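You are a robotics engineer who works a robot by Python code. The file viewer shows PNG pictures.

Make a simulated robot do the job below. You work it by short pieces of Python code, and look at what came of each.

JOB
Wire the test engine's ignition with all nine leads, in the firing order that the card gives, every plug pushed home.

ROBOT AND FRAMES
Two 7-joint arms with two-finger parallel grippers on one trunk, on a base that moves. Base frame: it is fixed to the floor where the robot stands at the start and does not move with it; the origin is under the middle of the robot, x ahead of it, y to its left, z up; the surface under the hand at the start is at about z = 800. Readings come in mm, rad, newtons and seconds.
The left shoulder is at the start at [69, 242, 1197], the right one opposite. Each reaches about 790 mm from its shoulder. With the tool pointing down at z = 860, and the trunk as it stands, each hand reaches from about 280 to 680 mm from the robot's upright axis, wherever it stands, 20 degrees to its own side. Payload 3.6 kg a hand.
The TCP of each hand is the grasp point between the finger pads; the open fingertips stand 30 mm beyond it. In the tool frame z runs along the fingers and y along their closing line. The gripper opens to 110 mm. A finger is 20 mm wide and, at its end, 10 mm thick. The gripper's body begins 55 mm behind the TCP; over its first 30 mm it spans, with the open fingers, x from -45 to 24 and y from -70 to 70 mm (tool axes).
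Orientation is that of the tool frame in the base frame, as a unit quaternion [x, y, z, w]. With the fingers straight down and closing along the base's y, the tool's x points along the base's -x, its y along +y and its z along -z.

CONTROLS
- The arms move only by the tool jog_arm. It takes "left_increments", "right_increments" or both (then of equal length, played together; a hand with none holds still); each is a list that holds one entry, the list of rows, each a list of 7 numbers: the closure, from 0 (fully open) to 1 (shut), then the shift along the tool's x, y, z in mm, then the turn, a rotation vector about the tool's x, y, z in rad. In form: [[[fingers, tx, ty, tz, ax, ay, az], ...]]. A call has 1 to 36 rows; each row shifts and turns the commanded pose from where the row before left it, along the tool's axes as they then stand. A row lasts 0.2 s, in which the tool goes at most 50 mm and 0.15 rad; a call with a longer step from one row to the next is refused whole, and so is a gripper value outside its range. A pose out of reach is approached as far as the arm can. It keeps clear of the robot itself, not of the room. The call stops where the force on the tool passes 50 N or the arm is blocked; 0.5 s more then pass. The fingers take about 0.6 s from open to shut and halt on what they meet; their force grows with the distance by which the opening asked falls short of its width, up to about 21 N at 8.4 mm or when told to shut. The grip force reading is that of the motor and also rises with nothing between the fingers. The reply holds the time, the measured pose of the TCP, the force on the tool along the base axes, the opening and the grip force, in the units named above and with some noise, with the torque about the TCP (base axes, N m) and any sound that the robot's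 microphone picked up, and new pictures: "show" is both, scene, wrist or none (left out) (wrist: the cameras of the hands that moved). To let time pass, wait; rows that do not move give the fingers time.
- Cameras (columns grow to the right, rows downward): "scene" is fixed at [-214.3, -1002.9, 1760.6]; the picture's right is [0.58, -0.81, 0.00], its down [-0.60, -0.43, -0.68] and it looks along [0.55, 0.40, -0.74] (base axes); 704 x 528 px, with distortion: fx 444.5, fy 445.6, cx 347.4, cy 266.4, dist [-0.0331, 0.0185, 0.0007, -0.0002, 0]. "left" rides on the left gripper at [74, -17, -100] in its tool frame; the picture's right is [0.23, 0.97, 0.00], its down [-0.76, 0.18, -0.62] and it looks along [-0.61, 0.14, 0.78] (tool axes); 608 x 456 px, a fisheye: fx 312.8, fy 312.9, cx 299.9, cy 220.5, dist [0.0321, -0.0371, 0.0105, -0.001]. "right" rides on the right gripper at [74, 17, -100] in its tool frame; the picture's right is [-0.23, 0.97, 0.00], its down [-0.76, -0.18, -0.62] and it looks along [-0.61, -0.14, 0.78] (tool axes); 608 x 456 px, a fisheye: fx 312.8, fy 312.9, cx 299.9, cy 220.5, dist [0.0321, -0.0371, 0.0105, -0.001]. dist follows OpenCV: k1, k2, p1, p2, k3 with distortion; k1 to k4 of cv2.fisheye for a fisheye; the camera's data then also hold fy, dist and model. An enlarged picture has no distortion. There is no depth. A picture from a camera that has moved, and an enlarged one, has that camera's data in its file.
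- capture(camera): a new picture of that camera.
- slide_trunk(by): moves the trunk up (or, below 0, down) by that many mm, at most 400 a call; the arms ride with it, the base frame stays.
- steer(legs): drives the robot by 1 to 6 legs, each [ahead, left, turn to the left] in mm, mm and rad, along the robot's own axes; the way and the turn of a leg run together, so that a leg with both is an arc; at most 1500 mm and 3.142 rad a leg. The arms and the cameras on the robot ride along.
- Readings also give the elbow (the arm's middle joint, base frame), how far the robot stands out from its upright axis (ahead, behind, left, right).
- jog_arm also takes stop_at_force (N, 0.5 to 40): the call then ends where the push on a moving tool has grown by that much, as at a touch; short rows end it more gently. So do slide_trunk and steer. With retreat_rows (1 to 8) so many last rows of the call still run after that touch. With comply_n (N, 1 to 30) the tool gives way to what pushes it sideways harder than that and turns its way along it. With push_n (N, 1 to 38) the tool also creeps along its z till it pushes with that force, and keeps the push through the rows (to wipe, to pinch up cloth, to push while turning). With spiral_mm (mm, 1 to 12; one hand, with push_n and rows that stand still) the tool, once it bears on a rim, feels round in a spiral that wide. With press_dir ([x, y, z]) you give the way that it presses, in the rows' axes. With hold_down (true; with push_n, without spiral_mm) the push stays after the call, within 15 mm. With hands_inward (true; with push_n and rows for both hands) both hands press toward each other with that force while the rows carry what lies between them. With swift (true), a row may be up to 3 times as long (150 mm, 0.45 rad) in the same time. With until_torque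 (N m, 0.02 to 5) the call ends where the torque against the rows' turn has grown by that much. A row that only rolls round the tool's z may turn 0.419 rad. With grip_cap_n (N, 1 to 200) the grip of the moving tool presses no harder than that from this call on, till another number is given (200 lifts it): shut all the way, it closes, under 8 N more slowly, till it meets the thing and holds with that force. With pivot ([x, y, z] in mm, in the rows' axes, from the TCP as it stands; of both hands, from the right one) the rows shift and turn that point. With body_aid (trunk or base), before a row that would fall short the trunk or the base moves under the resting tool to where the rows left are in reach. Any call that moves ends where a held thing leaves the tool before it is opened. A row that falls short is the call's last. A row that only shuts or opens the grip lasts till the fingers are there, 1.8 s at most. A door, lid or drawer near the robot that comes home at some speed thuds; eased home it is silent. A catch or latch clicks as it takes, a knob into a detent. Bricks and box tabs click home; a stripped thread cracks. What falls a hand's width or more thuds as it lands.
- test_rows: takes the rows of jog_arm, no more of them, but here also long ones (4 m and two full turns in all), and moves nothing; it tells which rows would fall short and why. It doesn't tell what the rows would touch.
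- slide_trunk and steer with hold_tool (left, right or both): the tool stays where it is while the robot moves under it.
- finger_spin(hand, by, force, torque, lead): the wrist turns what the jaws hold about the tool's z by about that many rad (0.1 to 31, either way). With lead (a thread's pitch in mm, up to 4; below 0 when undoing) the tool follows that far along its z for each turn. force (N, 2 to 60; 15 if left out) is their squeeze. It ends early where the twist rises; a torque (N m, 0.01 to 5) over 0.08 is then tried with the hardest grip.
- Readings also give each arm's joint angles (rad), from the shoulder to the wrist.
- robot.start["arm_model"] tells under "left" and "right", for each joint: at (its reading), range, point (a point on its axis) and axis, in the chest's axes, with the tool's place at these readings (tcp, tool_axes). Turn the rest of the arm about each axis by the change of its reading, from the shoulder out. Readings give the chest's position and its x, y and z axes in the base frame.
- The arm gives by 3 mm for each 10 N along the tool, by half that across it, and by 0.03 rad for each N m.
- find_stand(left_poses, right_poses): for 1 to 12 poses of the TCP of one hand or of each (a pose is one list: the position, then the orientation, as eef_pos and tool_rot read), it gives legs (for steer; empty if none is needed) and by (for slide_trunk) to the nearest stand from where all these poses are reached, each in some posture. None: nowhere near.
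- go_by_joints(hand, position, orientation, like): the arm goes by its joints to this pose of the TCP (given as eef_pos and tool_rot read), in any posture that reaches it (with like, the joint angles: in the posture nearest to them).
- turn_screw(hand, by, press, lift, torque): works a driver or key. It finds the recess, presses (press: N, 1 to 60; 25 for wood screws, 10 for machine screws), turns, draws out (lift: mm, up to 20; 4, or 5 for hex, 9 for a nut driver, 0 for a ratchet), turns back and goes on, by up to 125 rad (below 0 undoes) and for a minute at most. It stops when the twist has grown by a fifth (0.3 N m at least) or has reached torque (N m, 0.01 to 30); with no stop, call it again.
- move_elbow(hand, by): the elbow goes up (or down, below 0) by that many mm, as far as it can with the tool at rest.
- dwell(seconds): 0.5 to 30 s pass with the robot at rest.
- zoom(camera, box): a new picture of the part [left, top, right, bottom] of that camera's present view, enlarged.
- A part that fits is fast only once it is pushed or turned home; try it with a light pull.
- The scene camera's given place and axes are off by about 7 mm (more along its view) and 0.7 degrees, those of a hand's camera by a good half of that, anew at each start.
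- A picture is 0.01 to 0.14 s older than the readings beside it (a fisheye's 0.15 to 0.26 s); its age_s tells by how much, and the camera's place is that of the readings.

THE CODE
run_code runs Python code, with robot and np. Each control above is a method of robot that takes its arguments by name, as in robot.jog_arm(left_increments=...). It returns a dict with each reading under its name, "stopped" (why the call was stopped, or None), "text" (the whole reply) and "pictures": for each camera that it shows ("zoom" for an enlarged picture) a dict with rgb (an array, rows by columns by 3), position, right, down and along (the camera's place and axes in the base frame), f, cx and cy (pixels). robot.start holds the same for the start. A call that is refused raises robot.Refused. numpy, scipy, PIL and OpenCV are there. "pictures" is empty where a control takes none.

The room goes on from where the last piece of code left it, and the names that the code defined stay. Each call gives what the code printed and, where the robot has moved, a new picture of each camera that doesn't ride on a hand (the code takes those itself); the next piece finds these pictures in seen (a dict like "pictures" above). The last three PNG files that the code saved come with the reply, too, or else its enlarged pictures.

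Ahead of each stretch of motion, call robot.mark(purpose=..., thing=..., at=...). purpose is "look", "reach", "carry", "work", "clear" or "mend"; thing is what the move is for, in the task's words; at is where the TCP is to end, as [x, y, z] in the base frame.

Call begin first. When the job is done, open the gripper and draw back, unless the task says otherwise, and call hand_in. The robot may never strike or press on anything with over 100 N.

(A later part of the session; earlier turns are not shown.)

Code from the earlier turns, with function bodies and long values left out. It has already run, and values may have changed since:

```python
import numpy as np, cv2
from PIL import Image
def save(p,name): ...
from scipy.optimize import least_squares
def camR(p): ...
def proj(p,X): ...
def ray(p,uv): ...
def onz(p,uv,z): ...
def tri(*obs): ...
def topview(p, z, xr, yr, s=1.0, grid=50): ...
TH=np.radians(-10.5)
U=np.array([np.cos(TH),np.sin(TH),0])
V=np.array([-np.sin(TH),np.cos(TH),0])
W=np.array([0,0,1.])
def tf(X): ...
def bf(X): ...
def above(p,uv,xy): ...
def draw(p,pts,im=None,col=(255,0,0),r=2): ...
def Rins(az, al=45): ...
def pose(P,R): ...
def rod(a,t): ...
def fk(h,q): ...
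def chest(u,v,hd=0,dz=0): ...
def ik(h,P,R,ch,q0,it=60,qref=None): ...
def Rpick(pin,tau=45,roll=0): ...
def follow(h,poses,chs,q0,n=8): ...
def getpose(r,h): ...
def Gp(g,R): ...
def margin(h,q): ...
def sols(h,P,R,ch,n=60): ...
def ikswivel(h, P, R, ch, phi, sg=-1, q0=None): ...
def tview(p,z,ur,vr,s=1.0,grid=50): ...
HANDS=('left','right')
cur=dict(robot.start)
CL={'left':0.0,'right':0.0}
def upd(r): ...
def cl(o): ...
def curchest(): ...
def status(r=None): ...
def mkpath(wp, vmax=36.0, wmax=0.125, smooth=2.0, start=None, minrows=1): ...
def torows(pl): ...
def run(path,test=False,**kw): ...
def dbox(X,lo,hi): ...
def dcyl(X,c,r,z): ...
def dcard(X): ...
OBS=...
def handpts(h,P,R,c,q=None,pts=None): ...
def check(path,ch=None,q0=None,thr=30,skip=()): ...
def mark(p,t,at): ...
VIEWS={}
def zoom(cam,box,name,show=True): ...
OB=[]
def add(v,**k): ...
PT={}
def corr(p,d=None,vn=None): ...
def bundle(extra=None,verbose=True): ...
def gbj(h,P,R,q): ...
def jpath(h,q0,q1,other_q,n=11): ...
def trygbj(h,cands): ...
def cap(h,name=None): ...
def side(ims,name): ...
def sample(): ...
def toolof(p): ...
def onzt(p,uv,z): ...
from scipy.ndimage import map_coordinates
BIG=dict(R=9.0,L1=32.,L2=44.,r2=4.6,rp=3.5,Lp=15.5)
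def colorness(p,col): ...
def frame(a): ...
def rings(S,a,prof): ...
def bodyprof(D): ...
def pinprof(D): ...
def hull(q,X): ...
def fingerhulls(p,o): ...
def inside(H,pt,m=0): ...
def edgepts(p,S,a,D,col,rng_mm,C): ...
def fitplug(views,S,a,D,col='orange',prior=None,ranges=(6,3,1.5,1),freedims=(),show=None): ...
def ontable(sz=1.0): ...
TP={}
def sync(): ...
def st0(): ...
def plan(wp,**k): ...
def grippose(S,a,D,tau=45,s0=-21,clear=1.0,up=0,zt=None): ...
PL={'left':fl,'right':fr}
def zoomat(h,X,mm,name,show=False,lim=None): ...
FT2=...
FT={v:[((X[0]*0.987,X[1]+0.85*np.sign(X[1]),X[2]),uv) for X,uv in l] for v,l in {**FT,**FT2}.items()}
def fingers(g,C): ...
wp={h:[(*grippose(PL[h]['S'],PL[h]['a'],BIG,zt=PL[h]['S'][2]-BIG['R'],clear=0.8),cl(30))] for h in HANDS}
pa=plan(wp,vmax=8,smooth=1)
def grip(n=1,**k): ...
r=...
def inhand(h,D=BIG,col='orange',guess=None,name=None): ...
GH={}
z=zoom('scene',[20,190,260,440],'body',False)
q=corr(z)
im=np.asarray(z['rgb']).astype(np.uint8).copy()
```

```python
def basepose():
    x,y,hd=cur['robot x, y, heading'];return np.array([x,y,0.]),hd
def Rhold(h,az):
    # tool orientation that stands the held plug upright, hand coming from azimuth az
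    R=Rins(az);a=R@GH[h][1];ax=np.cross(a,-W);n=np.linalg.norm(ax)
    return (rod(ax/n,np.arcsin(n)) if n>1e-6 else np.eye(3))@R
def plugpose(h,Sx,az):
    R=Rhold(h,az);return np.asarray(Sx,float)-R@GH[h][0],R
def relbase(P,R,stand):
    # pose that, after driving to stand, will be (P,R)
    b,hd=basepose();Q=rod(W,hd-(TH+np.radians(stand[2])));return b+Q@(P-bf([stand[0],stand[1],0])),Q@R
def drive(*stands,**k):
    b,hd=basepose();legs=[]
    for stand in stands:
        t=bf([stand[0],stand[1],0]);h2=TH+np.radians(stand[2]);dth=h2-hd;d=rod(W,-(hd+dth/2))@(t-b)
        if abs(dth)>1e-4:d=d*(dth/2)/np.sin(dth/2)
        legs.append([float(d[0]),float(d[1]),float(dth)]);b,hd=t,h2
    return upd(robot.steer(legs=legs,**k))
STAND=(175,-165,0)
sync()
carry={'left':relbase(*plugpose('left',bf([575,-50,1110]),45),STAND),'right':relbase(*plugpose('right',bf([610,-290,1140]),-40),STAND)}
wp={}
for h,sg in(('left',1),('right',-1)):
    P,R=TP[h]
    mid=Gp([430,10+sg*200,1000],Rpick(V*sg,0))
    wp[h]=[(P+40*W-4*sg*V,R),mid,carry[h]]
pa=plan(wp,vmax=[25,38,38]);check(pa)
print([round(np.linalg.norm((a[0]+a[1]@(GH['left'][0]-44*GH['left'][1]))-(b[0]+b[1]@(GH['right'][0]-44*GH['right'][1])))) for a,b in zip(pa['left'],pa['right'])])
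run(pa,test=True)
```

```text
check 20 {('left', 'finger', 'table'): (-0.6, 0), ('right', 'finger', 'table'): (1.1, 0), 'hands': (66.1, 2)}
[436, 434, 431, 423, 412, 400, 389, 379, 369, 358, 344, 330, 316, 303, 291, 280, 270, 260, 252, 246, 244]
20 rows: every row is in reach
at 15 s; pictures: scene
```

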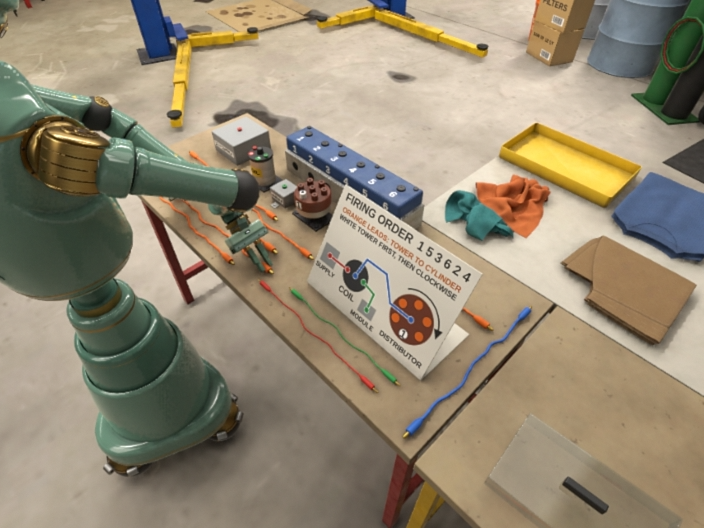

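```python
mark('carry','orange lead',carry['right'][0]);r=run(pa);status(r)
side([cap('left','l3')['rgb'],cap('right','r3')['rgb']],'both.png')
side([inhand(h)['ims'][0] for h in HANDS],'fit.png')
z=zoom('scene',[120,40,360,260],'sc')
```

```text
left tcp(t) [ 355.4  195.4 1145.3] F [ 0.7  0.3 -0.2] open 16.3 gf 20.9 q [ 1.18  1.04 -1.25  2.46  1.26 -1.25  1.03] el [ 112.  526. 1248.]
right tcp(t) [ 437.1  -60.3 1174.5] F [ 0.2  0.  -0.7] open 16.4 gf 20.9 q [ 1.29  1.04 -1.25  2.39  1.32 -1.24  1.06] el [ 301. -450. 1269.]
base [-0.9 -0.8] 10.5 chest z 1321.6 t 19.6
left in hand: shoulder [11.94 -0.29 38.11] angle 44.9 0.2 tip [23.09 -0.24 49.3 ] 32 0.29
right in hand: shoulder [ 9.78  0.01 38.87] angle 45.3 0.7 tip [21.01  0.22 49.98] 21 0.4
at 20 s; pictures: scene, both.png, fit.png, sc.png
```

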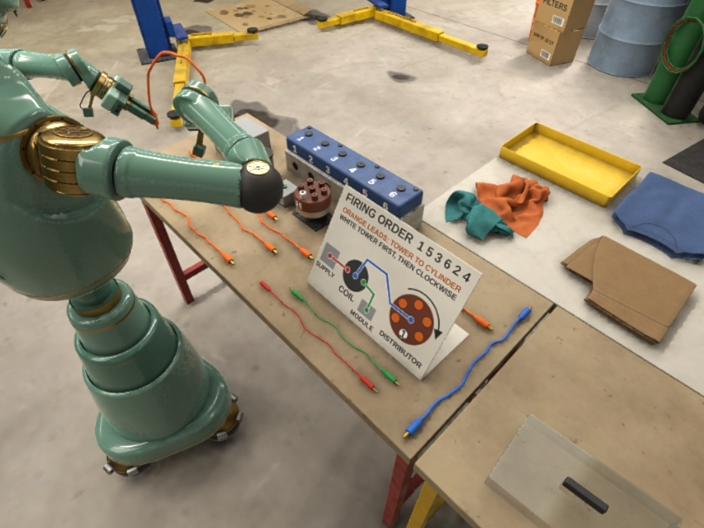

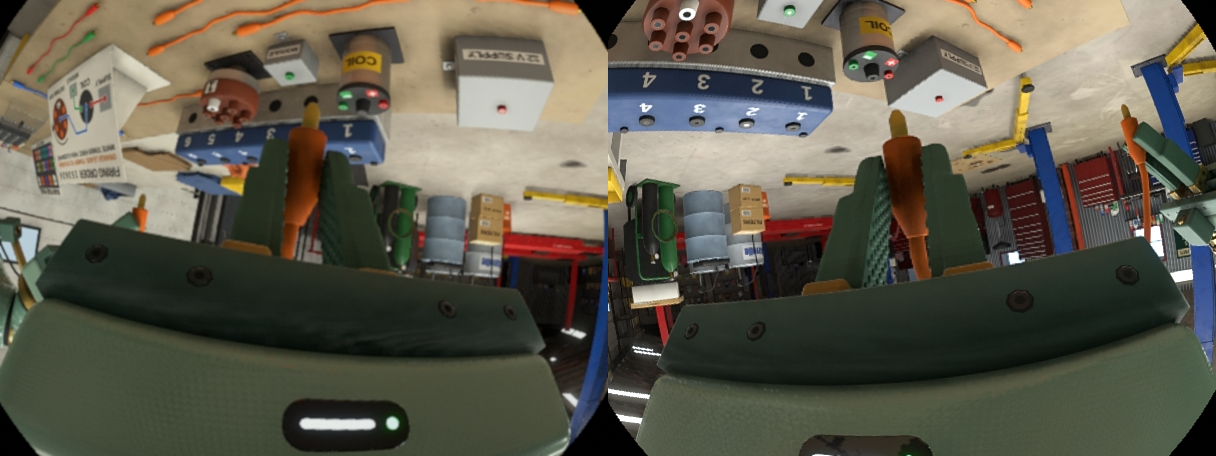

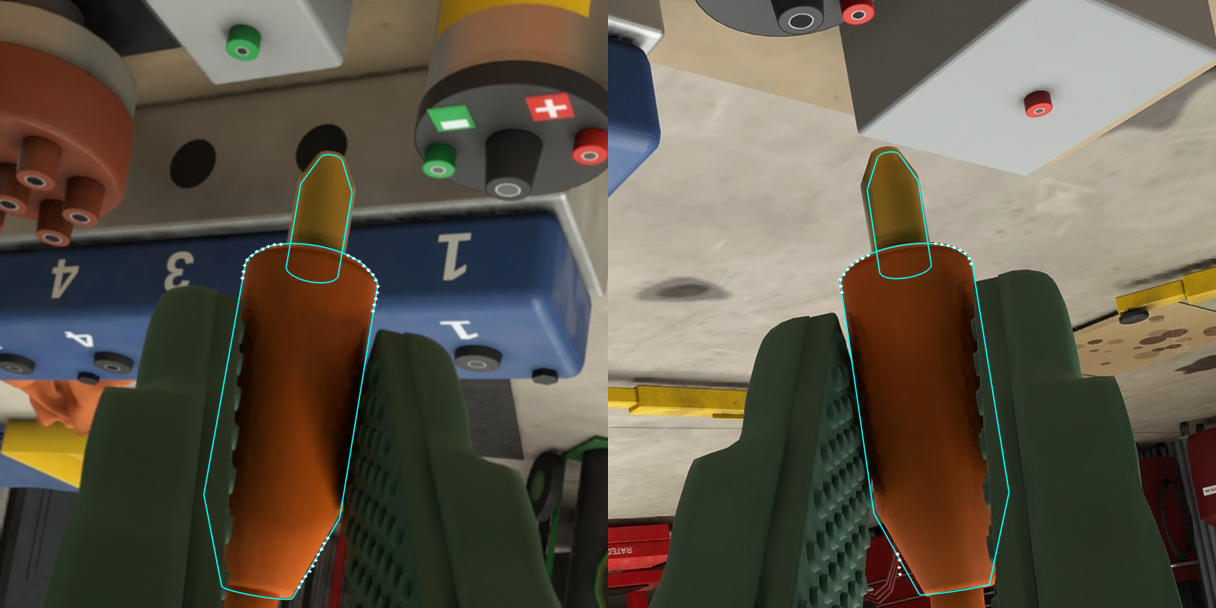

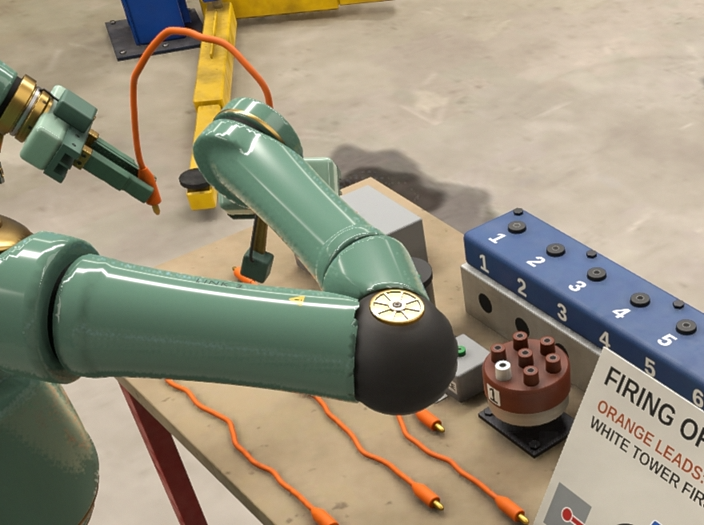

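```python
from scipy.optimize import minimize
import itertools,functools
def elastica(d,dz,L,n=24):
    ds=L/n
    def full(t):return np.r_[np.pi/2,t,-np.pi/2]
    w=np.r_[2,np.ones(n-1),2]
    o=minimize(lambda t:(w*np.diff(full(t))**2).sum(),np.linspace(np.pi/2,-np.pi/2,n),constraints={'type':'eq','fun':lambda t:np.array([np.cos(t).sum()-d/ds,np.sin(t).sum()-dz/ds])},method='SLSQP')
    return np.r_[0,np.cumsum(np.cos(o.x))*ds],np.r_[0,np.cumsum(np.sin(o.x))*ds]
def arch(A,B,L=440,hb=44):
    A=np.array(A,float);B=np.array(B,float);e=(B-A)*[1,1,0];d=np.linalg.norm(e);x,z=elastica(d,B[2]-A[2],L)
    C=A+np.outer(x,e/d)+np.outer(z+hb,W)
    s=np.r_[np.arange(len(C))*L/(len(C)-1)];wt=1+6*np.exp(-np.minimum(s,L-s)/35)
    legs=np.array([p+W*k for p in(A,B) for k in(10,25,36)])
    return np.vstack([C,legs]),np.r_[np.full(len(C),3.5),np.full(6,9)],np.r_[wt,np.full(6,40)]
SK={n:tf(PT[n]) for n in('white','t2','t3','t4','t5','t6','tc','c1','c2','c3','c4','c5','c6','cc','cg','cr','mod','sup')}
LEADS={'1':('white','c1',440),'5':('t2','c5',440),'3':('t3','c3',440),'6':('t4','c6',440),'2':('t5','c2',440),'4':('t6','c4',440),'B':('tc','cc',398)}
AR={k:arch(SK[a],SK[b],L) for k,(a,b,L) in LEADS.items()}
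print({k:round(v[0][:,2].max()) for k,v in AR.items()})
def dseg(X,a,b):
    s=np.clip((X-a)@(b-a)/((b-a)@(b-a)),0,1);return np.linalg.norm(X-a-s[:,None]*(b-a),axis=1)
def dhand(Xt,h,P,R,elbow=None,o=24):
    X=(bf(Xt)-P)@R;s=-1 if h=='left' else 1
    d=[dbox(X,[-10,-o/2-10,-5],[10,o/2+10,30]),dbox(X,[-11,-o/2-16,-55],[11,o/2+16,-5]),dbox(X,[-45,-70,-100],[24,70,-55]),dseg(X,np.array([0,0,-130.]),np.array([0,0,-190.]))-50,np.linalg.norm(X-[82,19*s,-110],axis=1)-20,dseg(X,np.array([30,8*s,-130.]),np.array([80,19*s,-120.]))-8]
    if elbow is not None:d.append(dseg(Xt,tf(P-190*R[:,2]),elbow)-50)
    return np.min(d,0)
def sockpose(s,az,al=45):
    R=Rins(az,al);return bf(SK[s])+21*W-R@np.array([-4.3,0,24.3]),R
def elbowguess(h,P,R):
    return tf(P-190*R[:,2])+np.array([-200,(1 if h=='left' else -1)*170,120.])
AZ={'left':np.arange(-30,101,10),'right':np.arange(-100,31,10)}
PEN={};BASEC={};HP={}
for k,(a,b,L) in LEADS.items():
    for s in(a,b):
        for h in HANDS:
            for az in AZ[h]:
                P,R=sockpose(s,az);E=elbowguess(h,P,R)
                X,rad,kind=handpts(h,P,R,0.8);w=tf(P-190*R[:,2]);X=np.vstack([X[kind>0],[w*(1-t)+E*t for t in(.25,.5,.75,1)]]);rad=np.r_[rad[kind>0],[50]*4];HP[s,h,az]=(X,rad)
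                m=min((f(X)-rad).min()-(25 if nm=='card' else 8) for nm,f in OBS.items())
                BASEC[s,h,az]=(1e3 if m<0 else 0)+0.002*(abs(az)-35)**2
                for j,(C,r,wt) in AR.items():
                    PEN[s,h,az,j]=float((np.maximum(0,r+4-dhand(C,h,P,R,E))*wt).max())
@functools.lru_cache(None)
def pairok(a,ha,aza,b,hb,azb):
    A,B=HP[a,ha,aza],HP[b,hb,azb];return (np.linalg.norm(A[0][:,None]-B[0][None],axis=2)-A[1][:,None]-B[1][None]).min()>25
@functools.lru_cache(None)
def stepcost(k,done):
    a,b,L=LEADS[k];best=[]
    for ha,hb in(('left','right'),('right','left')):
        ca=[(BASEC[a,ha,az]+sum(PEN[a,ha,az,j] for j in done),az) for az in AZ[ha]];cb=[(BASEC[b,hb,az]+sum(PEN[b,hb,az,j] for j in done),az) for az in AZ[hb]]
        for c,x,y in sorted((p[0]+q[0],p,q) for p in ca for q in cb):
            azl,azr=(x[1],y[1]) if ha=='left' else (y[1],x[1])
            if azl-azr>=20 and pairok(a,ha,x[1],b,hb,y[1]):best.append((c,'%s:%s%d(%d) %s:%s%d(%d)'%(a,ha[0],x[1],x[0],b,hb[0],y[1],y[0])));break
    return min(best)
res=[]
for od in itertools.permutations(LEADS):
    cs=[stepcost(k,frozenset(od[:i])) for i,k in enumerate(od)];res.append((sum(c[0] for c in cs),od,cs))
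res.sort(key=lambda r:r[0])
for t,od,cs in res[:8]:print(round(t),''.join(od),' | '.join(c[1] for c in cs))
```

```text
{'1': 1108, '5': 1129, '3': 1154, '6': 1128, '2': 1138, '4': 1146, 'B': 1088}
4 632B415 t4:l30(0) c6:r-40(0) | t3:r-40(0) c3:l30(0) | t5:r-40(0) c2:l30(0) | tc:r-40(0) cc:l30(0) | t6:l30(0) c4:r-40(2) | white:r-40(0) c1:l40(0) | t2:l30(0) c5:r-10(1)
4 632B451 t4:l30(0) c6:r-40(0) | t3:r-40(0) c3:l30(0) | t5:r-40(0) c2:l30(0) | tc:r-40(0) cc:l30(0) | t6:l30(0) c4:r-40(2) | t2:l30(0) c5:r-10(1) | white:r-40(0) c1:l40(0)
4 63B2415 t4:l30(0) c6:r-40(0) | t3:r-40(0) c3:l30(0) | tc:r-40(0) cc:l30(0) | t5:r-40(0) c2:l40(0) | t6:l30(0) c4:r-40(2) | white:r-40(0) c1:l40(0) | t2:l30(0) c5:r-10(1)
4 63B2451 t4:l30(0) c6:r-40(0) | t3:r-40(0) c3:l30(0) | tc:r-40(0) cc:l30(0) | t5:r-40(0) c2:l40(0) | t6:l30(0) c4:r-40(2) | t2:l30(0) c5:r-10(1) | white:r-40(0) c1:l40(0)
4 362B451 t3:l30(0) c3:r-40(0) | t4:l-30(0) c6:r-50(0) | t5:r-40(0) c2:l30(0) | tc:r-40(0) cc:l30(0) | t6:l30(0) c4:r-40(2) | t2:l30(0) c5:r-10(1) | white:r-40(0) c1:l40(0)
4 36B2451 t3:l30(0) c3:r-40(0) | t4:l-30(0) c6:r-50(0) | tc:r-40(0) cc:l30(0) | t5:r-40(0) c2:l40(0) | t6:l30(0) c4:r-40(2) | t2:l30(0) c5:r-10(1) | white:r-40(0) c1:l40(0)
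4 6324B51 t4:l30(0) c6:r-40(0) | t3:r-40(0) c3:l30(0) | t5:r-40(0) c2:l30(0) | t6:l30(0) c4:r-40(2) | tc:r30(0) cc:l50(0) | t2:l30(0) c5:r-10(1) | white:r-40(0) c1:l40(0)
4 6B32451 t4:l30(0) c6:r-40(0) | tc:r-40(0) cc:l30(0) | t3:r30(0) c3:l50(0) | t5:r-40(0) c2:l40(0) | t6:l30(0) c4:r-40(2) | t2:l30(0) c5:r-10(1) | white:r-40(0) c1:l40(0)
at 20 s; pictures: none, as the robot has not moved
```

```python
PEN0=dict(PEN)
for k,(a,b,L) in LEADS.items():
    for s in(a,b):
        for h in HANDS:
            for az in AZ[h]:
                P,R=sockpose(s,az);E=elbowguess(h,P,R)
                for j,(C,r_,wt) in AR.items():
                    m=0
                    for dz in range(0,170,15):
                        Cc=C[:25]-dz*W;ok=Cc[:,2]>975
                        if ok.any():
                            d=dhand(Cc[ok],h,P,R,E)
                            if d.min()<5:m=dz+(5-d.min())*0.3
                    PEN[s,h,az,j]=PEN0[s,h,az,j]+m
stepcost.cache_clear();res=[]
for od in itertools.permutations(LEADS):
    cs=[stepcost(k,frozenset(od[:i])) for i,k in enumerate(od)];res.append((sum(c[0] for c in cs),od,cs))
res.sort(key=lambda r:r[0]);seen_=set()
for t,od,cs in res:
    key=''.join(x for x in od if x not in'B1')
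    if key in seen_:continue
    seen_.add(key);print(round(t),''.join(od),' | '.join(c[1] for c in cs))
    if len(seen_)>9:break
```

```text
248 632B415 t4:l30(0) c6:r-40(0) | t3:r-40(0) c3:l30(0) | t5:r-40(0) c2:l30(0) | tc:r-40(0) cc:l30(0) | t6:l30(0) c4:r-40(110) | white:r-40(0) c1:l40(0) | t2:l30(0) c5:r-10(137)
248 362B451 t3:l30(0) c3:r-40(0) | t4:l-30(0) c6:r-50(0) | t5:r-40(0) c2:l30(0) | tc:r-40(0) cc:l30(0) | t6:l30(0) c4:r-40(110) | t2:l30(0) c5:r-10(137) | white:r-40(0) c1:l40(0)
300 2463B15 t5:r-40(0) c2:l30(0) | t6:l30(0) c4:r-40(0) | t4:l40(0) c6:r-40(0) | t3:r30(0) c3:l100(161) | tc:r30(0) cc:l50(0) | white:r-40(0) c1:l40(0) | t2:l30(0) c5:r-10(137)
315 623B415 t4:l30(0) c6:r-40(0) | t5:r-40(0) c2:l30(0) | t3:l30(0) c3:r-100(66) | tc:r-40(0) cc:l30(0) | t6:l30(0) c4:r-40(110) | white:r-40(0) c1:l40(0) | t2:l30(0) c5:r-10(137)
315 263B415 t5:r-40(0) c2:l30(0) | t4:l30(0) c6:r-40(0) | t3:l30(0) c3:r-100(66) | tc:r-40(0) cc:l30(0) | t6:l30(0) c4:r-40(110) | white:r-40(0) c1:l40(0) | t2:l30(0) c5:r-10(137)
331 3562B41 t3:l30(0) c3:r-40(0) | t2:l30(0) c5:r-40(0) | t4:l-30(57) c6:r-50(0) | t5:r-40(0) c2:l30(0) | tc:r-40(0) cc:l30(0) | t6:l20(0) c4:r-20(272) | white:r-40(0) c1:l40(0)
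410 6243B15 t4:l30(0) c6:r-40(0) | t5:r-40(0) c2:l30(0) | t6:l30(0) c4:r-40(110) | t3:r30(0) c3:l100(161) | tc:r30(0) cc:l50(0) | white:r-40(0) c1:l40(0) | t2:l30(0) c5:r-10(137)
410 2643B15 t5:r-40(0) c2:l30(0) | t4:l30(0) c6:r-40(0) | t6:l30(0) c4:r-40(110) | t3:r30(0) c3:l100(161) | tc:r30(0) cc:l50(0) | white:r-40(0) c1:l40(0) | t2:l30(0) c5:r-10(137)
411 6352B41 t4:l30(0) c6:r-40(0) | t3:r-40(0) c3:l30(0) | t2:l30(0) c5:r-10(137) | t5:r-40(0) c2:l30(0) | tc:r-40(0) cc:l30(0) | t6:l20(0) c4:r-20(272) | white:r-40(0) c1:l40(0)
411 6325B41 t4:l30(0) c6:r-40(0) | t3:r-40(0) c3:l30(0) | t5:r-40(0) c2:l30(0) | t2:l30(0) c5:r-10(137) | tc:r-40(0) cc:l30(0) | t6:l20(0) c4:r-20(272) | white:r-40(0) c1:l40(0)
at 20 s; pictures: none, as the robot has not moved
```

```python
def patch(p,X,mm=14,ppm=8,vn=None):
    q=corr(p,None,vn);k=(np.arange(2*mm*ppm+1)-mm*ppm)/ppm;A,B=np.meshgrid(k,k)
    Pp=X-B.ravel()[:,None]*U-A.ravel()[:,None]*V;uv=proj(q,Pp).astype(np.float32)
    return cv2.remap(np.asarray(p['rgb']).astype(np.uint8),uv[:,0].reshape(A.shape),uv[:,1].reshape(A.shape),cv2.INTER_CUBIC)
def tile(ims,name,cols=6,labels=None):
    ims=[i.copy() for i in ims]
    if labels:
        for i,l in zip(ims,labels):cv2.putText(i,l,(2,12),0,0.42,(255,255,0),1,cv2.LINE_AA)
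    while len(ims)%cols:ims.append(np.zeros_like(ims[0]))
    Image.fromarray(np.vstack([np.hstack(ims[i:i+cols]) for i in range(0,len(ims),cols)])).save(name)
todo=[('right','c1'),('right','c2'),('right','c3'),('right','c4'),('right','t4'),('right','mod'),('right','cc'),('right','sup'),('left','cc'),('left','sup'),('left','mod'),('left','tc'),('left','c1'),('left','c4'),('left','c5')]
ims=[];lab=[]
for h,s in todo:
    z=zoomat(h,PT[s],110 if s in('t4','tc','cc') else 60,'d_%s_%s'%(h,s));ims.append(patch(z,PT[s]));lab.append(h+' '+s)
tile(ims,'patches.png',5,lab)
```

```text
at 20 s; pictures: patches.png
```

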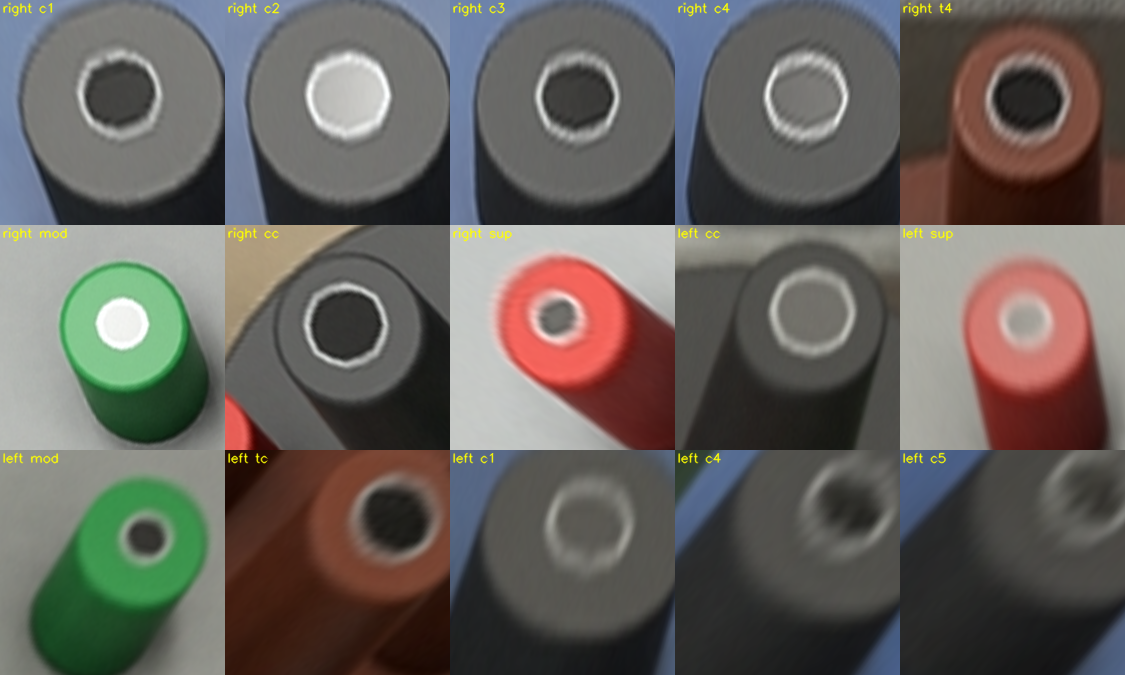

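```python
SM=('cg','cr','mod','sup')
def findring(p,s,X=None,search=9,mm=16,ppm=8):
    X=PT[s] if X is None else X;ro=3.25 if s in SM else 5.3
    im=patch(p,X,mm,ppm);G=cv2.GaussianBlur(im.astype(np.float32).min(2),(0,0),1.2);n=G.shape[0];c=n//2;m=int(search*ppm)
    yy,xx=np.mgrid[-m:m+1,-m:m+1].astype(np.float32);sc=np.zeros_like(xx)
    for t in np.linspace(0,2*np.pi,48,endpoint=False):
        g=lambda r:cv2.remap(G,(xx+c+r*ppm*np.cos(t)).astype(np.float32),(yy+c+r*ppm*np.sin(t)).astype(np.float32),cv2.INTER_LINEAR,borderMode=cv2.BORDER_REPLICATE)
        d=g(ro-0.4)-g(ro+0.6);sc+=np.tanh(d/40)/48
    j,i=np.unravel_index(np.argmax(sc),sc.shape);w=np.maximum(sc-0.85*sc.max(),0)*((xx-xx[j,i])**2+(yy-yy[j,i])**2<(1.5*ppm)**2)
    dx,dy=(w*xx).sum()/w.sum(),(w*yy).sum()/w.sum();Y=X-dy/ppm*U-dx/ppm*V
    cv2.circle(im,(int((c+dx)*8),int((c+dy)*8)),int(ro*ppm*8),(0,255,255),1,cv2.LINE_AA,3);cv2.drawMarker(im,(c,c),(255,0,0),0,6,1)
    return Y,proj(corr(p),Y)[0],float(sc.max()),im
ims=[];lab=[]
todo2=[('d_%s_%s'%(h,s),s) for h,s in todo]+[('d_right_t4',s) for s in('t3','t5','tc')]+[('d_left_cc',s) for s in('cg','cr')]+[('d_right_cc',s) for s in('cg','cr')]
for v,s in todo2:
    X=PT[s]-(3*W if s[0]=='c' and s[1].isdigit() else 0)
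    Y,uv,sc,im=findring(VIEWS[v],s,X,search=11,mm=16);ims.append(cv2.resize(im,(170,170),interpolation=cv2.INTER_AREA));lab.append('%s %s %.2f'%(v[2:],s,sc))
    if sc>0.3:add(v,**{s:uv})
tile(ims,'patches.png',6,lab)
bundle(fingers)
```

```text
scene [ 4.39 -0.68  4.25] [-0.02  0.31  0.01] sd [2.73 2.63 2.95] [0.11 0.12 0.09]
left [-1.66  5.9   4.15] [-0.33 -0.04  0.08] sd [0.23 0.21 0.24] [0.07 0.07 0.06]
right [0.28 1.99 8.4 ] [-0.27 -0.16  0.03] sd [0.18 0.2  0.21] [0.07 0.06 0.04]
c1 [823.9  64.  946.1] [1.4 0.7 0.8]; c2 [824.2 -20.7 946.1] [1.3 0.6 0.8]; c3 [ 824.5 -105.4  946.1] [1.2 0.5 0.8]; c4 [ 824.8 -190.2  946.1] [1.2 0.5 0.8]; c5 [ 825.  -274.9  946.1] [1.2 0.6 0.8]; c6 [ 825.3 -359.6  946.1] [1.2 0.7 0.8]; cbL [611.5 175.  804.4] [1.2 0.8 1.5]; cbR [605.2  65.7 812.3] [3.2 0.6 4.7]; cc [656.2 121.5 934.6] [0.8 0.5 0.7]; cg [656.2  89.5 922.6] [0.8 0.5 0.7]; cr [655.9 153.6 922.6] [0.8 0.5 0.7]; mod [646.2 -13.7 858.1] [0.7 0.4 0.8]; o2L [381.3 292.1 810.3] [0.5 0.7 1.6]; o2R [ 404.  -263.4  811. ] [0.5 0.4 1.4]; o3L [459.3 350.7 809.7] [0.9 1.  1.8]; o3R [ 461.4 -206.1  810.7] [0.7 0.4 1.7]; o5R [554.5 -87.4 809.4] [0.8 0.5 1.1]; redL [ 362.  -247.9  806.7] [0.4 0.4 2.7]; screw [595.9 -14.  805.8] [0.8 0.5 1. ]; sup [716.4 343.2 891.4] [1.2 0.6 0.8]; t2 [ 638.3 -115.3  919.7] [0.8 0.5 0.7]; t3 [ 676.2 -115.1  919.7] [0.9 0.4 0.7]; t4 [ 694.9 -148.2  919.7] [0.9 0.4 0.7]; t5 [ 676.3 -181.   919.7] [0.8 0.4 0.7]; t6 [ 638.3 -181.1  919.7] [0.7 0.4 0.7]; tc [ 657.  -148.3  919.7] [0.7 0.4 0.7]; white [ 619.7 -148.   919.7] [0.7 0.4 0.7];
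at 20 s; pictures: patches.png
```

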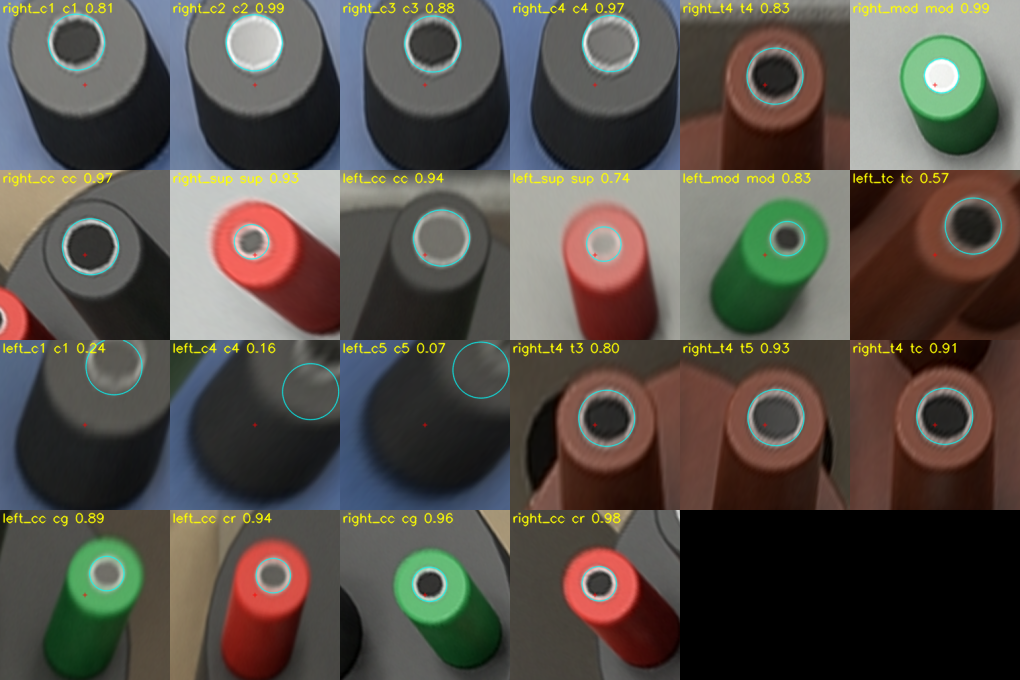

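```python
for s in('c1','c4','c5'):
    Y,uv,sc,im=findring(VIEWS['d_left_'+s],s,search=7);print(s,sc,tf(Y-PT[s]))
    if sc>0.3:add('d_left_'+s,**{s:uv})
bundle(fingers,verbose=False)
SK={n:tf(PT[n]) for n in SK}
OBS['engine']=lambda X:dbox(X,[748,-428,700],[878,110,944]);OBS['dist']=lambda X:np.minimum(dcyl(X,(657,-148),58,900),dcyl(X,(657,-148),49,920));OBS['coil']=lambda X:dcyl(X,(656,121.5),42,935)
STAND=(175,-165,0)
P,R=TP['right'];mark('carry','orange lead',bf([600,-305,1170]))
r=drive(STAND);status(r);print(r['text'][-300:])
side([cap('left','l4')['rgb'],cap('right','r4')['rgb']],'both.png')
```

```text
c1 0.5841293334960938 [0.39 0.82 0.  ]
c4 0.3308241665363312 [ 0.97 -0.43  0.  ]
c5 0.31311357021331787 [ 2.15 -1.39  0.  ]
left tcp(t) [ 560.9  -31.9 1144.2] F [-0.7 -0.2 -0.3] open 16.3 gf 20.9 q [ 1.18  1.04 -1.25  2.46  1.26 -1.25  1.03] el [ 381.  336. 1250.]
right tcp(t) [ 594.4 -299.8 1174.6] F [ 0.1 -0.4  0.2] open 16.4 gf 20.8 q [ 1.29  1.04 -1.25  2.39  1.33 -1.24  1.06] el [ 389. -656. 1269.]
base [ 175.8 -161.4] -0.1 chest z 1321.0 t 22.3
ight_elbow: [263.2, -715.8, 1269.1]
trunk travel left (down, up): [-434.0, 329.0]
robot x, y, heading: [143.4, -190.7, -0.185]
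stands out: [453.0, 301.0, 564.0, 565.0]
chest position: [161.7, -194.4, 1321.0]
chest axes: [[0.9823, -0.1789, -0.055], [0.1792, 0.9838, 0.0004], [0.0541, -0.0103, 0.9985]]
at 22 s; pictures: scene, both.png
```

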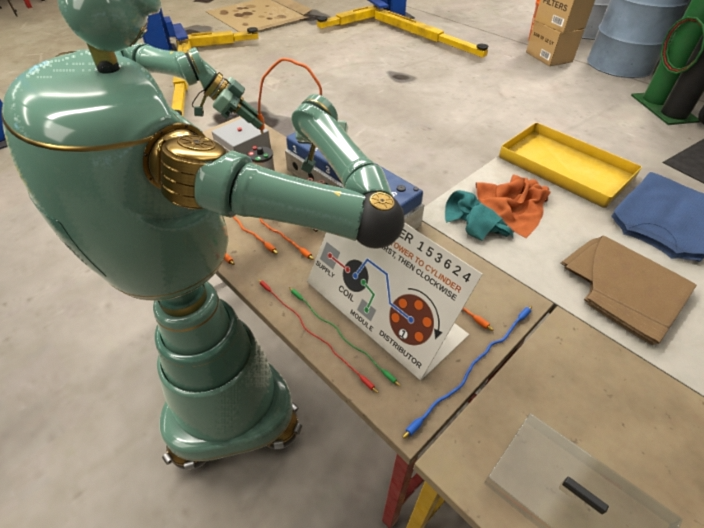

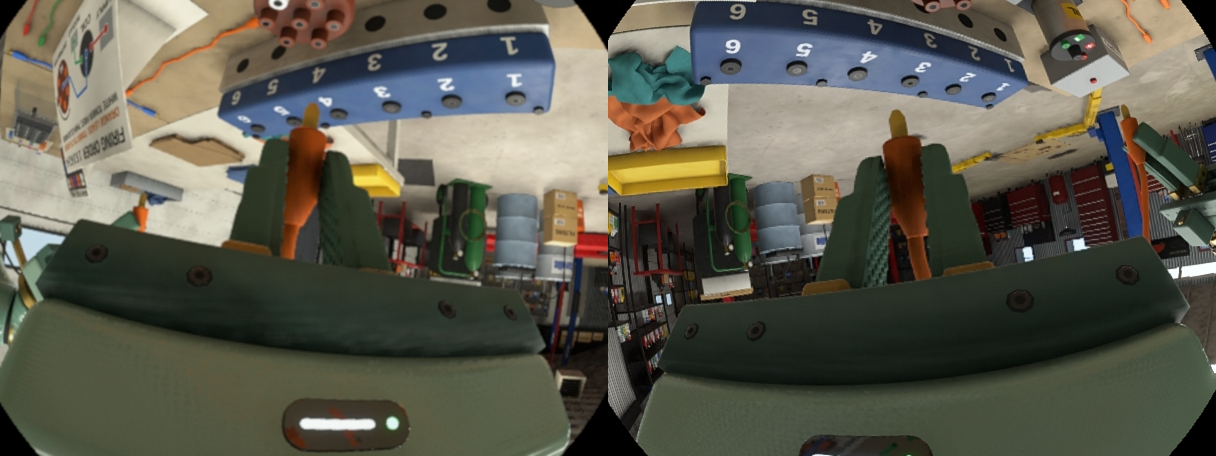

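```python
NV=[0]
def look(h,socks,mm=60,search=6,addobs=True,thr=0.45):
    ims=[];out={}
    for s in socks:
        NV[0]+=1;v='v%d_%s_%s'%(NV[0],h,s);z=zoomat(h,PT[s],mm,v);Y,uv,sc,im=findring(z,s,search=search);ims.append(cv2.resize(im,(200,200),interpolation=cv2.INTER_AREA))
        print(h,s,'score %.2f'%sc,'off',tf(Y-PT[s])[:2]);out[s]=(Y,sc,z,uv)
        if sc>thr and addobs:add(v,**{s:uv})
    return out,ims
a,i1=look('left',['t4','t3','c1','c3']);b,i2=look('right',['c6','c5','c4','c3'])
tile(i1+i2,'patches.png',4)
def cablegap(pa,hb=44):
    return [round(np.linalg.norm((a[0]+a[1]@(GH['left'][0]-hb*GH['left'][1]))-(b[0]+b[1]@(GH['right'][0]-hb*GH['right'][1])))) for a,b in zip(pa['left'],pa['right'])]
wp={'left':[plugpose('left',PT['t4']+110*W-20*U+15*V,35),plugpose('left',PT['t4']+60*W,35)],'right':[plugpose('right',PT['c6']+150*W-35*U,-42),plugpose('right',PT['c6']+65*W,-42)]}
pa=plan(wp,vmax=[36,28]);check(pa,thr=70);print(cablegap(pa));run(pa,test=True)
```

```text
left t4 score 0.95 off [-2.1   0.72]
left t3 score 0.97 off [-2.    0.14]
left c1 score 0.83 off [-2.58 -0.45]
left c3 score 0.97 off [-4.19  0.9 ]
right c6 score 0.97 off [-1.84 -1.44]
right c5 score 0.99 off [-2.06 -1.79]
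right c4 score 0.98 off [-2.38 -2.08]
right c3 score 0.95 off [-2.86 -2.72]
check 11 {'hands': (180.6, 2), ('right', 'cam', 'card'): (60.3, 9), ('left', 'finger', 'engine'): (63.2, 11), ('left', 'finger', 'dist'): (66.6, 11)}
[246, 246, 246, 248, 251, 255, 259, 260, 257, 253, 251, 250]
11 rows: every row is in reach
at 22 s; pictures: scene, patches.png
```

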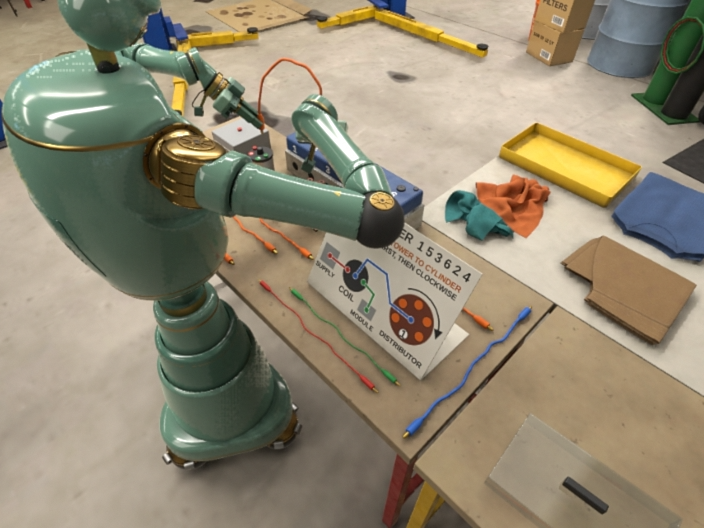

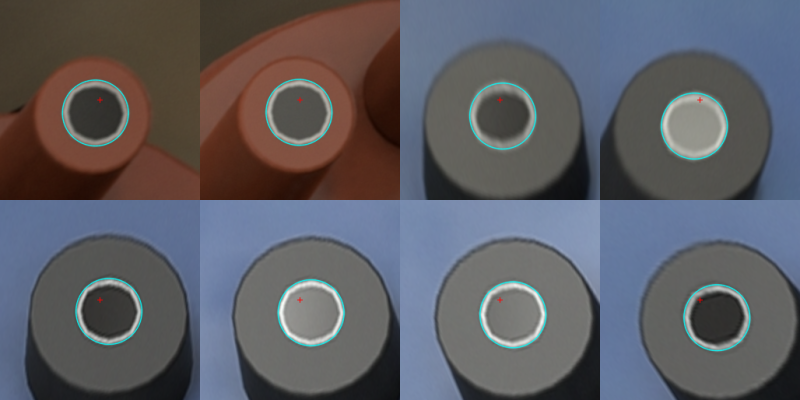

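```python
bundle(fingers)
wp={'left':[plugpose('left',PT['t4']+110*W-20*U+15*V,35),plugpose('left',PT['t4']+50*W,35)],'right':[plugpose('right',PT['c6']+150*W-35*U,-42),plugpose('right',PT['c6']+55*W,-42)]}
pa=plan(wp,vmax=[36,28])
mark('carry','orange lead',wp['right'][-1][0]);r=run(pa);status(r)
side([cap('left')['rgb'],cap('right')['rgb']],'both.png')
a,i1=look('left',['t4','t3','t5','tc'],mm=40);b,i2=look('right',['c6','c5'],mm=40)
tile(i1+i2,'patches.png',6)
sync();check({h:[(*TP[h],1)] for h in HANDS},thr=100)
side([inhand(h)['ims'][0] for h in HANDS],'fit.png')
```

```text
scene [ 6.95 -0.01  4.96] [ 0.    0.44 -0.13] sd [2.58 2.47 2.14] [0.1  0.11 0.07]
left [-1.57  6.11  4.27] [-0.42  0.    0.01] sd [0.2  0.18 0.23] [0.06 0.06 0.06]
right [0.33 2.19 8.57] [-0.35 -0.14 -0.04] sd [0.17 0.19 0.21] [0.06 0.05 0.04]
c1 [824.4  64.2 944.6] [0.8 0.4 0.5]; c2 [824.5 -20.8 944.6] [0.7 0.4 0.5]; c3 [ 824.5 -105.7  944.6] [0.7 0.4 0.5]; c4 [ 824.6 -190.7  944.6] [0.7 0.4 0.5]; c5 [ 824.7 -275.7  944.6] [0.7 0.4 0.5]; c6 [ 824.7 -360.6  944.6] [0.7 0.5 0.5]; cbL [611.1 174.7 804.3] [1.2 0.8 1.4]; cbR [604.9  65.6 811.7] [3.1 0.6 4.7]; cc [656.2 121.4 934. ] [0.7 0.5 0.6]; cg [656.2  89.4 922. ] [0.7 0.4 0.6]; cr [656.  153.5 922. ] [0.7 0.5 0.6]; mod [646.  -13.9 857.4] [0.6 0.4 0.7]; o2L [381.1 292.3 810.8] [0.5 0.6 1.5]; o2R [ 403.7 -263.5  810.5] [0.5 0.4 1.3]; o3L [459.  350.6 810.2] [0.9 0.9 1.8]; o3R [ 461.2 -206.1  810.2] [0.7 0.4 1.5]; o5R [554.1 -87.6 808.9] [0.7 0.4 1.1]; redL [ 361.7 -247.9  806.1] [0.4 0.4 2.7]; screw [595.5 -14.1 805.3] [0.7 0.5 0.9]; sup [716.4 343.  891.2] [1.1 0.6 0.8]; t2 [ 638.2 -115.5  918.7] [0.6 0.4 0.5]; t3 [ 675.8 -115.5  918.7] [0.5 0.4 0.5]; t4 [ 694.6 -148.6  918.7] [0.6 0.3 0.5]; t5 [ 676.1 -181.3  918.7] [0.5 0.3 0.5]; t6 [ 638.2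 -181.4  918.7] [0.5 0.3 0.5]; tc [ 656.9 -148.6  918.7] [0.5 0.3 0.5]; white [ 619.6 -148.3  918.7] [0.5 0.4 0.5]; 
left tcp(t) [ 680.1 -137.5 1004.8] F [0.1 1.  0.1] open 16.3 gf 21.2 q [ 0.99  0.48 -1.36  1.77  0.8  -1.12  1.08] el [ 450.  208. 1152.]
right tcp(t) [ 810.7 -373.7 1036.7] F [-0.7  0.3  0.5] open 16.4 gf 20.8 q [ 1.12  0.69 -1.2   1.26  1.64 -0.83 -0.12] el [ 447. -580. 1205.]
base [ 175.6 -161.2] -0.1 chest z 1320.6 t 25.6
left t4 score 0.98 off [0.21 0.9 ]
left t3 score 0.97 off [-0.01  0.79]
left t5 score 0.93 off [-0.29  0.49]
left tc score 0.96 off [-0.06  0.74]
right c6 score 0.99 off [5.84 1.49]
right c5 score 0.98 off [5.68 4.08]
check 0 {('left', 'finger', 'engine'): (56.9, 0), ('left', 'finger', 'dist'): (55.6, 0), ('right', 'finger', 'engine'): (64.3, 0), ('right', 'body', 'card'): (93.1, 0), ('right', 'cam', 'card'): (70.1, 0), ('right', 'wrist', 'card'): (87.5, 0), ('right', 'arm', 'card'): (65.0, 0), 'hands': (186.2, 0)}
left in hand: shoulder [11.37 -0.08 39.66] angle 45.6 0.3 tip [22.66  0.   50.71] 31 0.25
right in hand: shoulder [ 9.59 -0.01 39.64] angle 46.9 0.8 tip [21.13  0.22 50.43] 24 0.38
at 26 s; pictures: scene, both.png, patches.png, fit.png
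```

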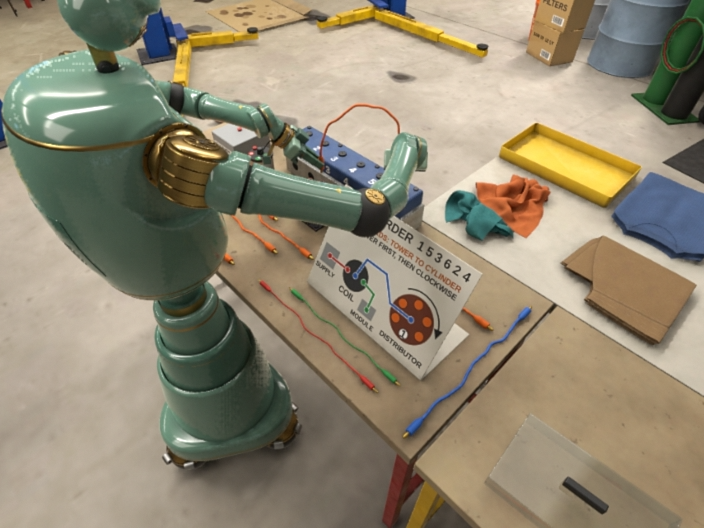

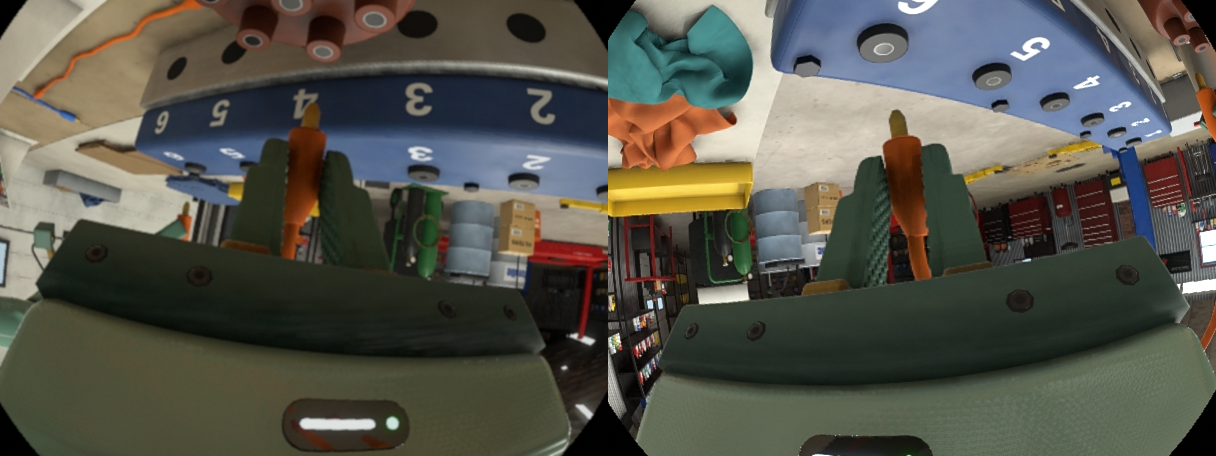

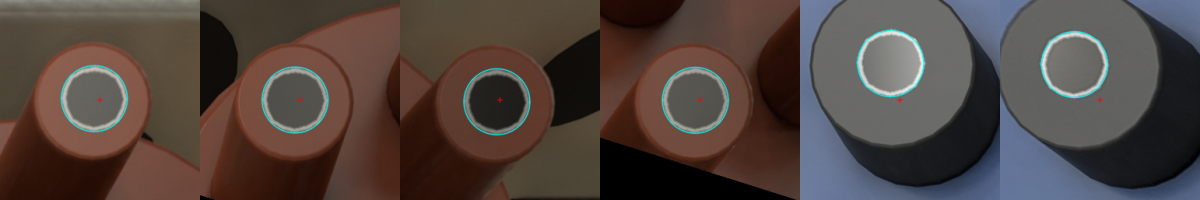

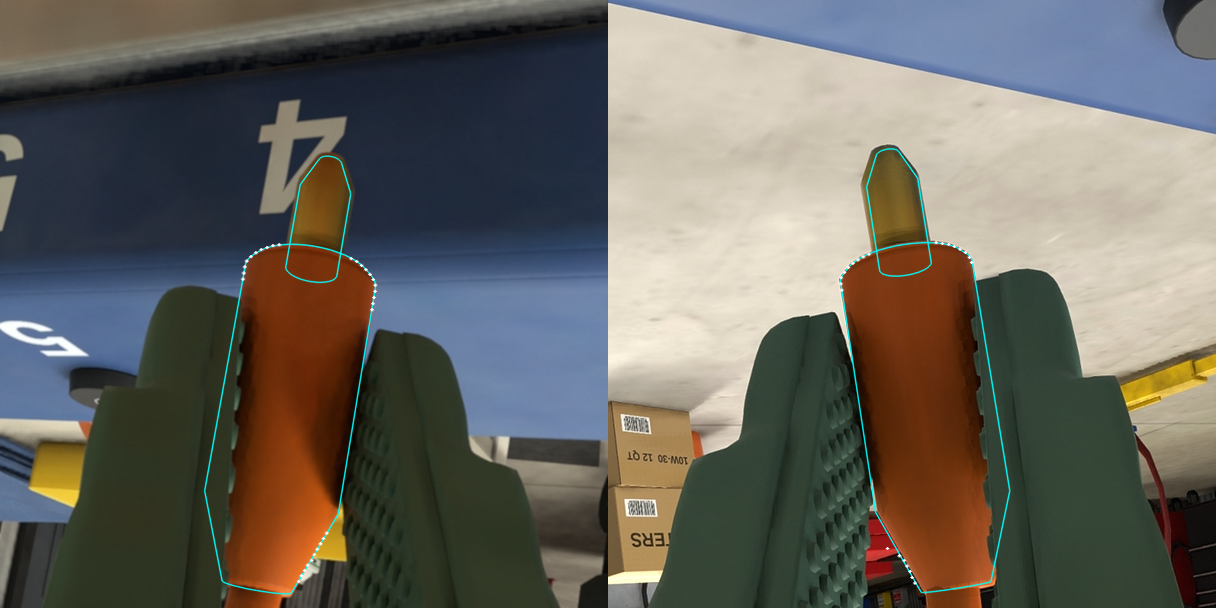

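```python
def circfit(p,X,r0,dr,chan='lum',sign=None,ppm=20,vn=None,sector=None):
    mm=int(r0+dr+2);im=patch(p,X,mm,ppm,vn).astype(np.float32);G=cv2.GaussianBlur(im,(0,0),2.0);c=np.array([mm*ppm,mm*ppm],float);r=r0*ppm
    ts=np.linspace(0,2*np.pi,120,endpoint=False)
    for it,d in enumerate((dr,dr*0.6,0.35)):
        k=np.arange(-d*ppm-4,d*ppm+4.1,0.5);pts=[]
        for t in ts:
            n=np.array([np.cos(t),np.sin(t)]);xy=c+np.outer(r+k,n);v=np.stack([map_coordinates(G[...,j],[xy[:,1],xy[:,0]],order=1,mode='nearest') for j in range(3)],1)
            g=v[:-12]-v[12:];g=g.sum(1)/3*sign if sign else np.linalg.norm(g,axis=1)/1.7
            j=int(np.argmax(g))
            if g[j]<5 or j==0 or j==len(g)-1:continue
            lo,hi=max(0,j-8),min(len(g),j+9);w=np.maximum(g[lo:hi]-0.7*g[j],0);jj=(np.arange(lo,hi)*w).sum()/w.sum();pts.append(c+n*(r+k[0]+0.5*(jj+6)))
        pts=np.array(pts)
        if len(pts)<20:return None
        o=least_squares(lambda x:np.linalg.norm(pts-x[:2],axis=1)-x[2],[*c,r],loss='cauchy',f_scale=2.0);c=o.x[:2];r=o.x[2]
    return X-(c[1]/ppm-mm)*U-(c[0]/ppm-mm)*V,r/ppm,len(pts),np.median(np.abs(o.fun))/ppm
a,i1=look('left',['t4'],mm=40,addobs=False);b,i2=look('right',['c6','c5'],mm=40,addobs=False)
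for v,n,uv in OB:
    if v[0] in 'vd' and n not in SM:
        p=VIEWS[v];Y=onz(corr(p),uv,PT[n][2]);o1=circfit(p,Y,5.3,0.6,sign=1);o2=circfit(p,Y,13 if n[1].isdigit() and n[0]=='c' else 9.3,1.0)
        d=Y-p['position'];print(v,n,'dist %.0f el %.0f'%(np.linalg.norm(d),np.degrees(np.arcsin(-d[2]/np.linalg.norm(d)))),o1 and np.round(o1[1:],3).tolist(),o2 and np.round(o2[1:],3).tolist())
```

```text
left t4 score 0.97 off [0.21 0.91]
right c6 score 0.98 off [5.85 1.49]
right c5 score 0.98 off [5.68 4.08]
d_right_c1 c1 dist 578 el 25 [5.315, 115.0, 0.103] [12.868, 116.0, 0.08]
d_right_c2 c2 dist 553 el 26 [5.214, 120.0, 0.049] [12.855, 117.0, 0.064]
d_right_c3 c3 dist 540 el 27 [5.442, 91.0, 0.063] [12.871, 118.0, 0.083]
d_right_c4 c4 dist 541 el 27 [5.27, 119.0, 0.139] [12.868, 116.0, 0.079]
d_right_t4 t4 dist 443 el 38 [5.476, 106.0, 0.159] [9.237, 119.0, 0.098]
d_right_cc cc dist 483 el 32 [5.193, 120.0, 0.059] [9.276, 106.0, 0.088]
d_left_cc cc dist 491 el 28 [5.356, 120.0, 0.062] [9.294, 109.0, 0.094]
d_left_tc tc dist 627 el 23 [5.418, 84.0, 0.095] [9.567, 78.0, 0.098]
d_right_t4 t3 dist 429 el 39 [5.536, 98.0, 0.098] [9.224, 116.0, 0.088]
d_right_t4 t5 dist 430 el 39 [5.272, 117.0, 0.12] [9.238, 106.0, 0.087]
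d_right_t4 tc dist 413 el 41 [5.367, 118.0, 0.136] [9.285, 118.0, 0.143]
d_left_c1 c1 dist 650 el 20 [5.636, 88.0, 0.14] [13.036, 85.0, 0.112]
d_left_c4 c4 dist 764 el 17 [5.47, 46.0, 0.088] [12.968, 58.0, 0.143]
d_left_c5 c5 dist 818 el 16 [5.478, 46.0, 0.095] [13.064, 51.0, 0.11]
v1_left_t4 t4 dist 388 el 39 [5.161, 120.0, 0.028] [9.393, 86.0, 0.04]
v2_left_t3 t3 dist 362 el 43 [5.124, 120.0, 0.027] [9.016, 120.0, 0.044]
v3_left_c1 c1 dist 426 el 31 [5.365, 120.0, 0.114] [12.918, 117.0, 0.07]
v4_left_c3 c3 dist 449 el 29 [5.236, 120.0, 0.046] [12.725, 116.0, 0.061]
v5_right_c6 c6 dist 416 el 36 [5.14, 120.0, 0.042] [12.72, 118.0, 0.07]
v6_right_c5 c5 dist 425 el 35 [5.145, 120.0, 0.033] [12.669, 117.0, 0.061]
v7_right_c4 c4 dist 451 el 33 [5.169, 120.0, 0.038] [12.694, 116.0, 0.055]
v8_right_c3 c3 dist 489 el 30 [5.178, 120.0, 0.06] [12.729, 117.0, 0.059]
v9_left_t4 t4 dist 176 el 36 [5.131, 120.0, 0.029] [9.05, 117.0, 0.057]
v10_left_t3 t3 dist 153 el 43 [5.129, 120.0, 0.029] [9.136, 107.0, 0.067]
v11_left_t5 t5 dist 180 el 35 [5.134, 120.0, 0.031] [9.202, 94.0, 0.062]
v12_left_tc tc dist 152 el 43 [5.13, 120.0, 0.03] [9.061, 113.0, 0.064]
v13_right_c6 c6 dist 184 el 36 [5.286, 120.0, 0.032] [13.008, 118.0, 0.064]
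v14_right_c5 c5 dist 237 el 27 [5.256, 120.0, 0.027] [13.057, 117.0, 0.06]
at 26 s; pictures: 178_zoom.png, 180_zoom.png, 182_zoom.png
```

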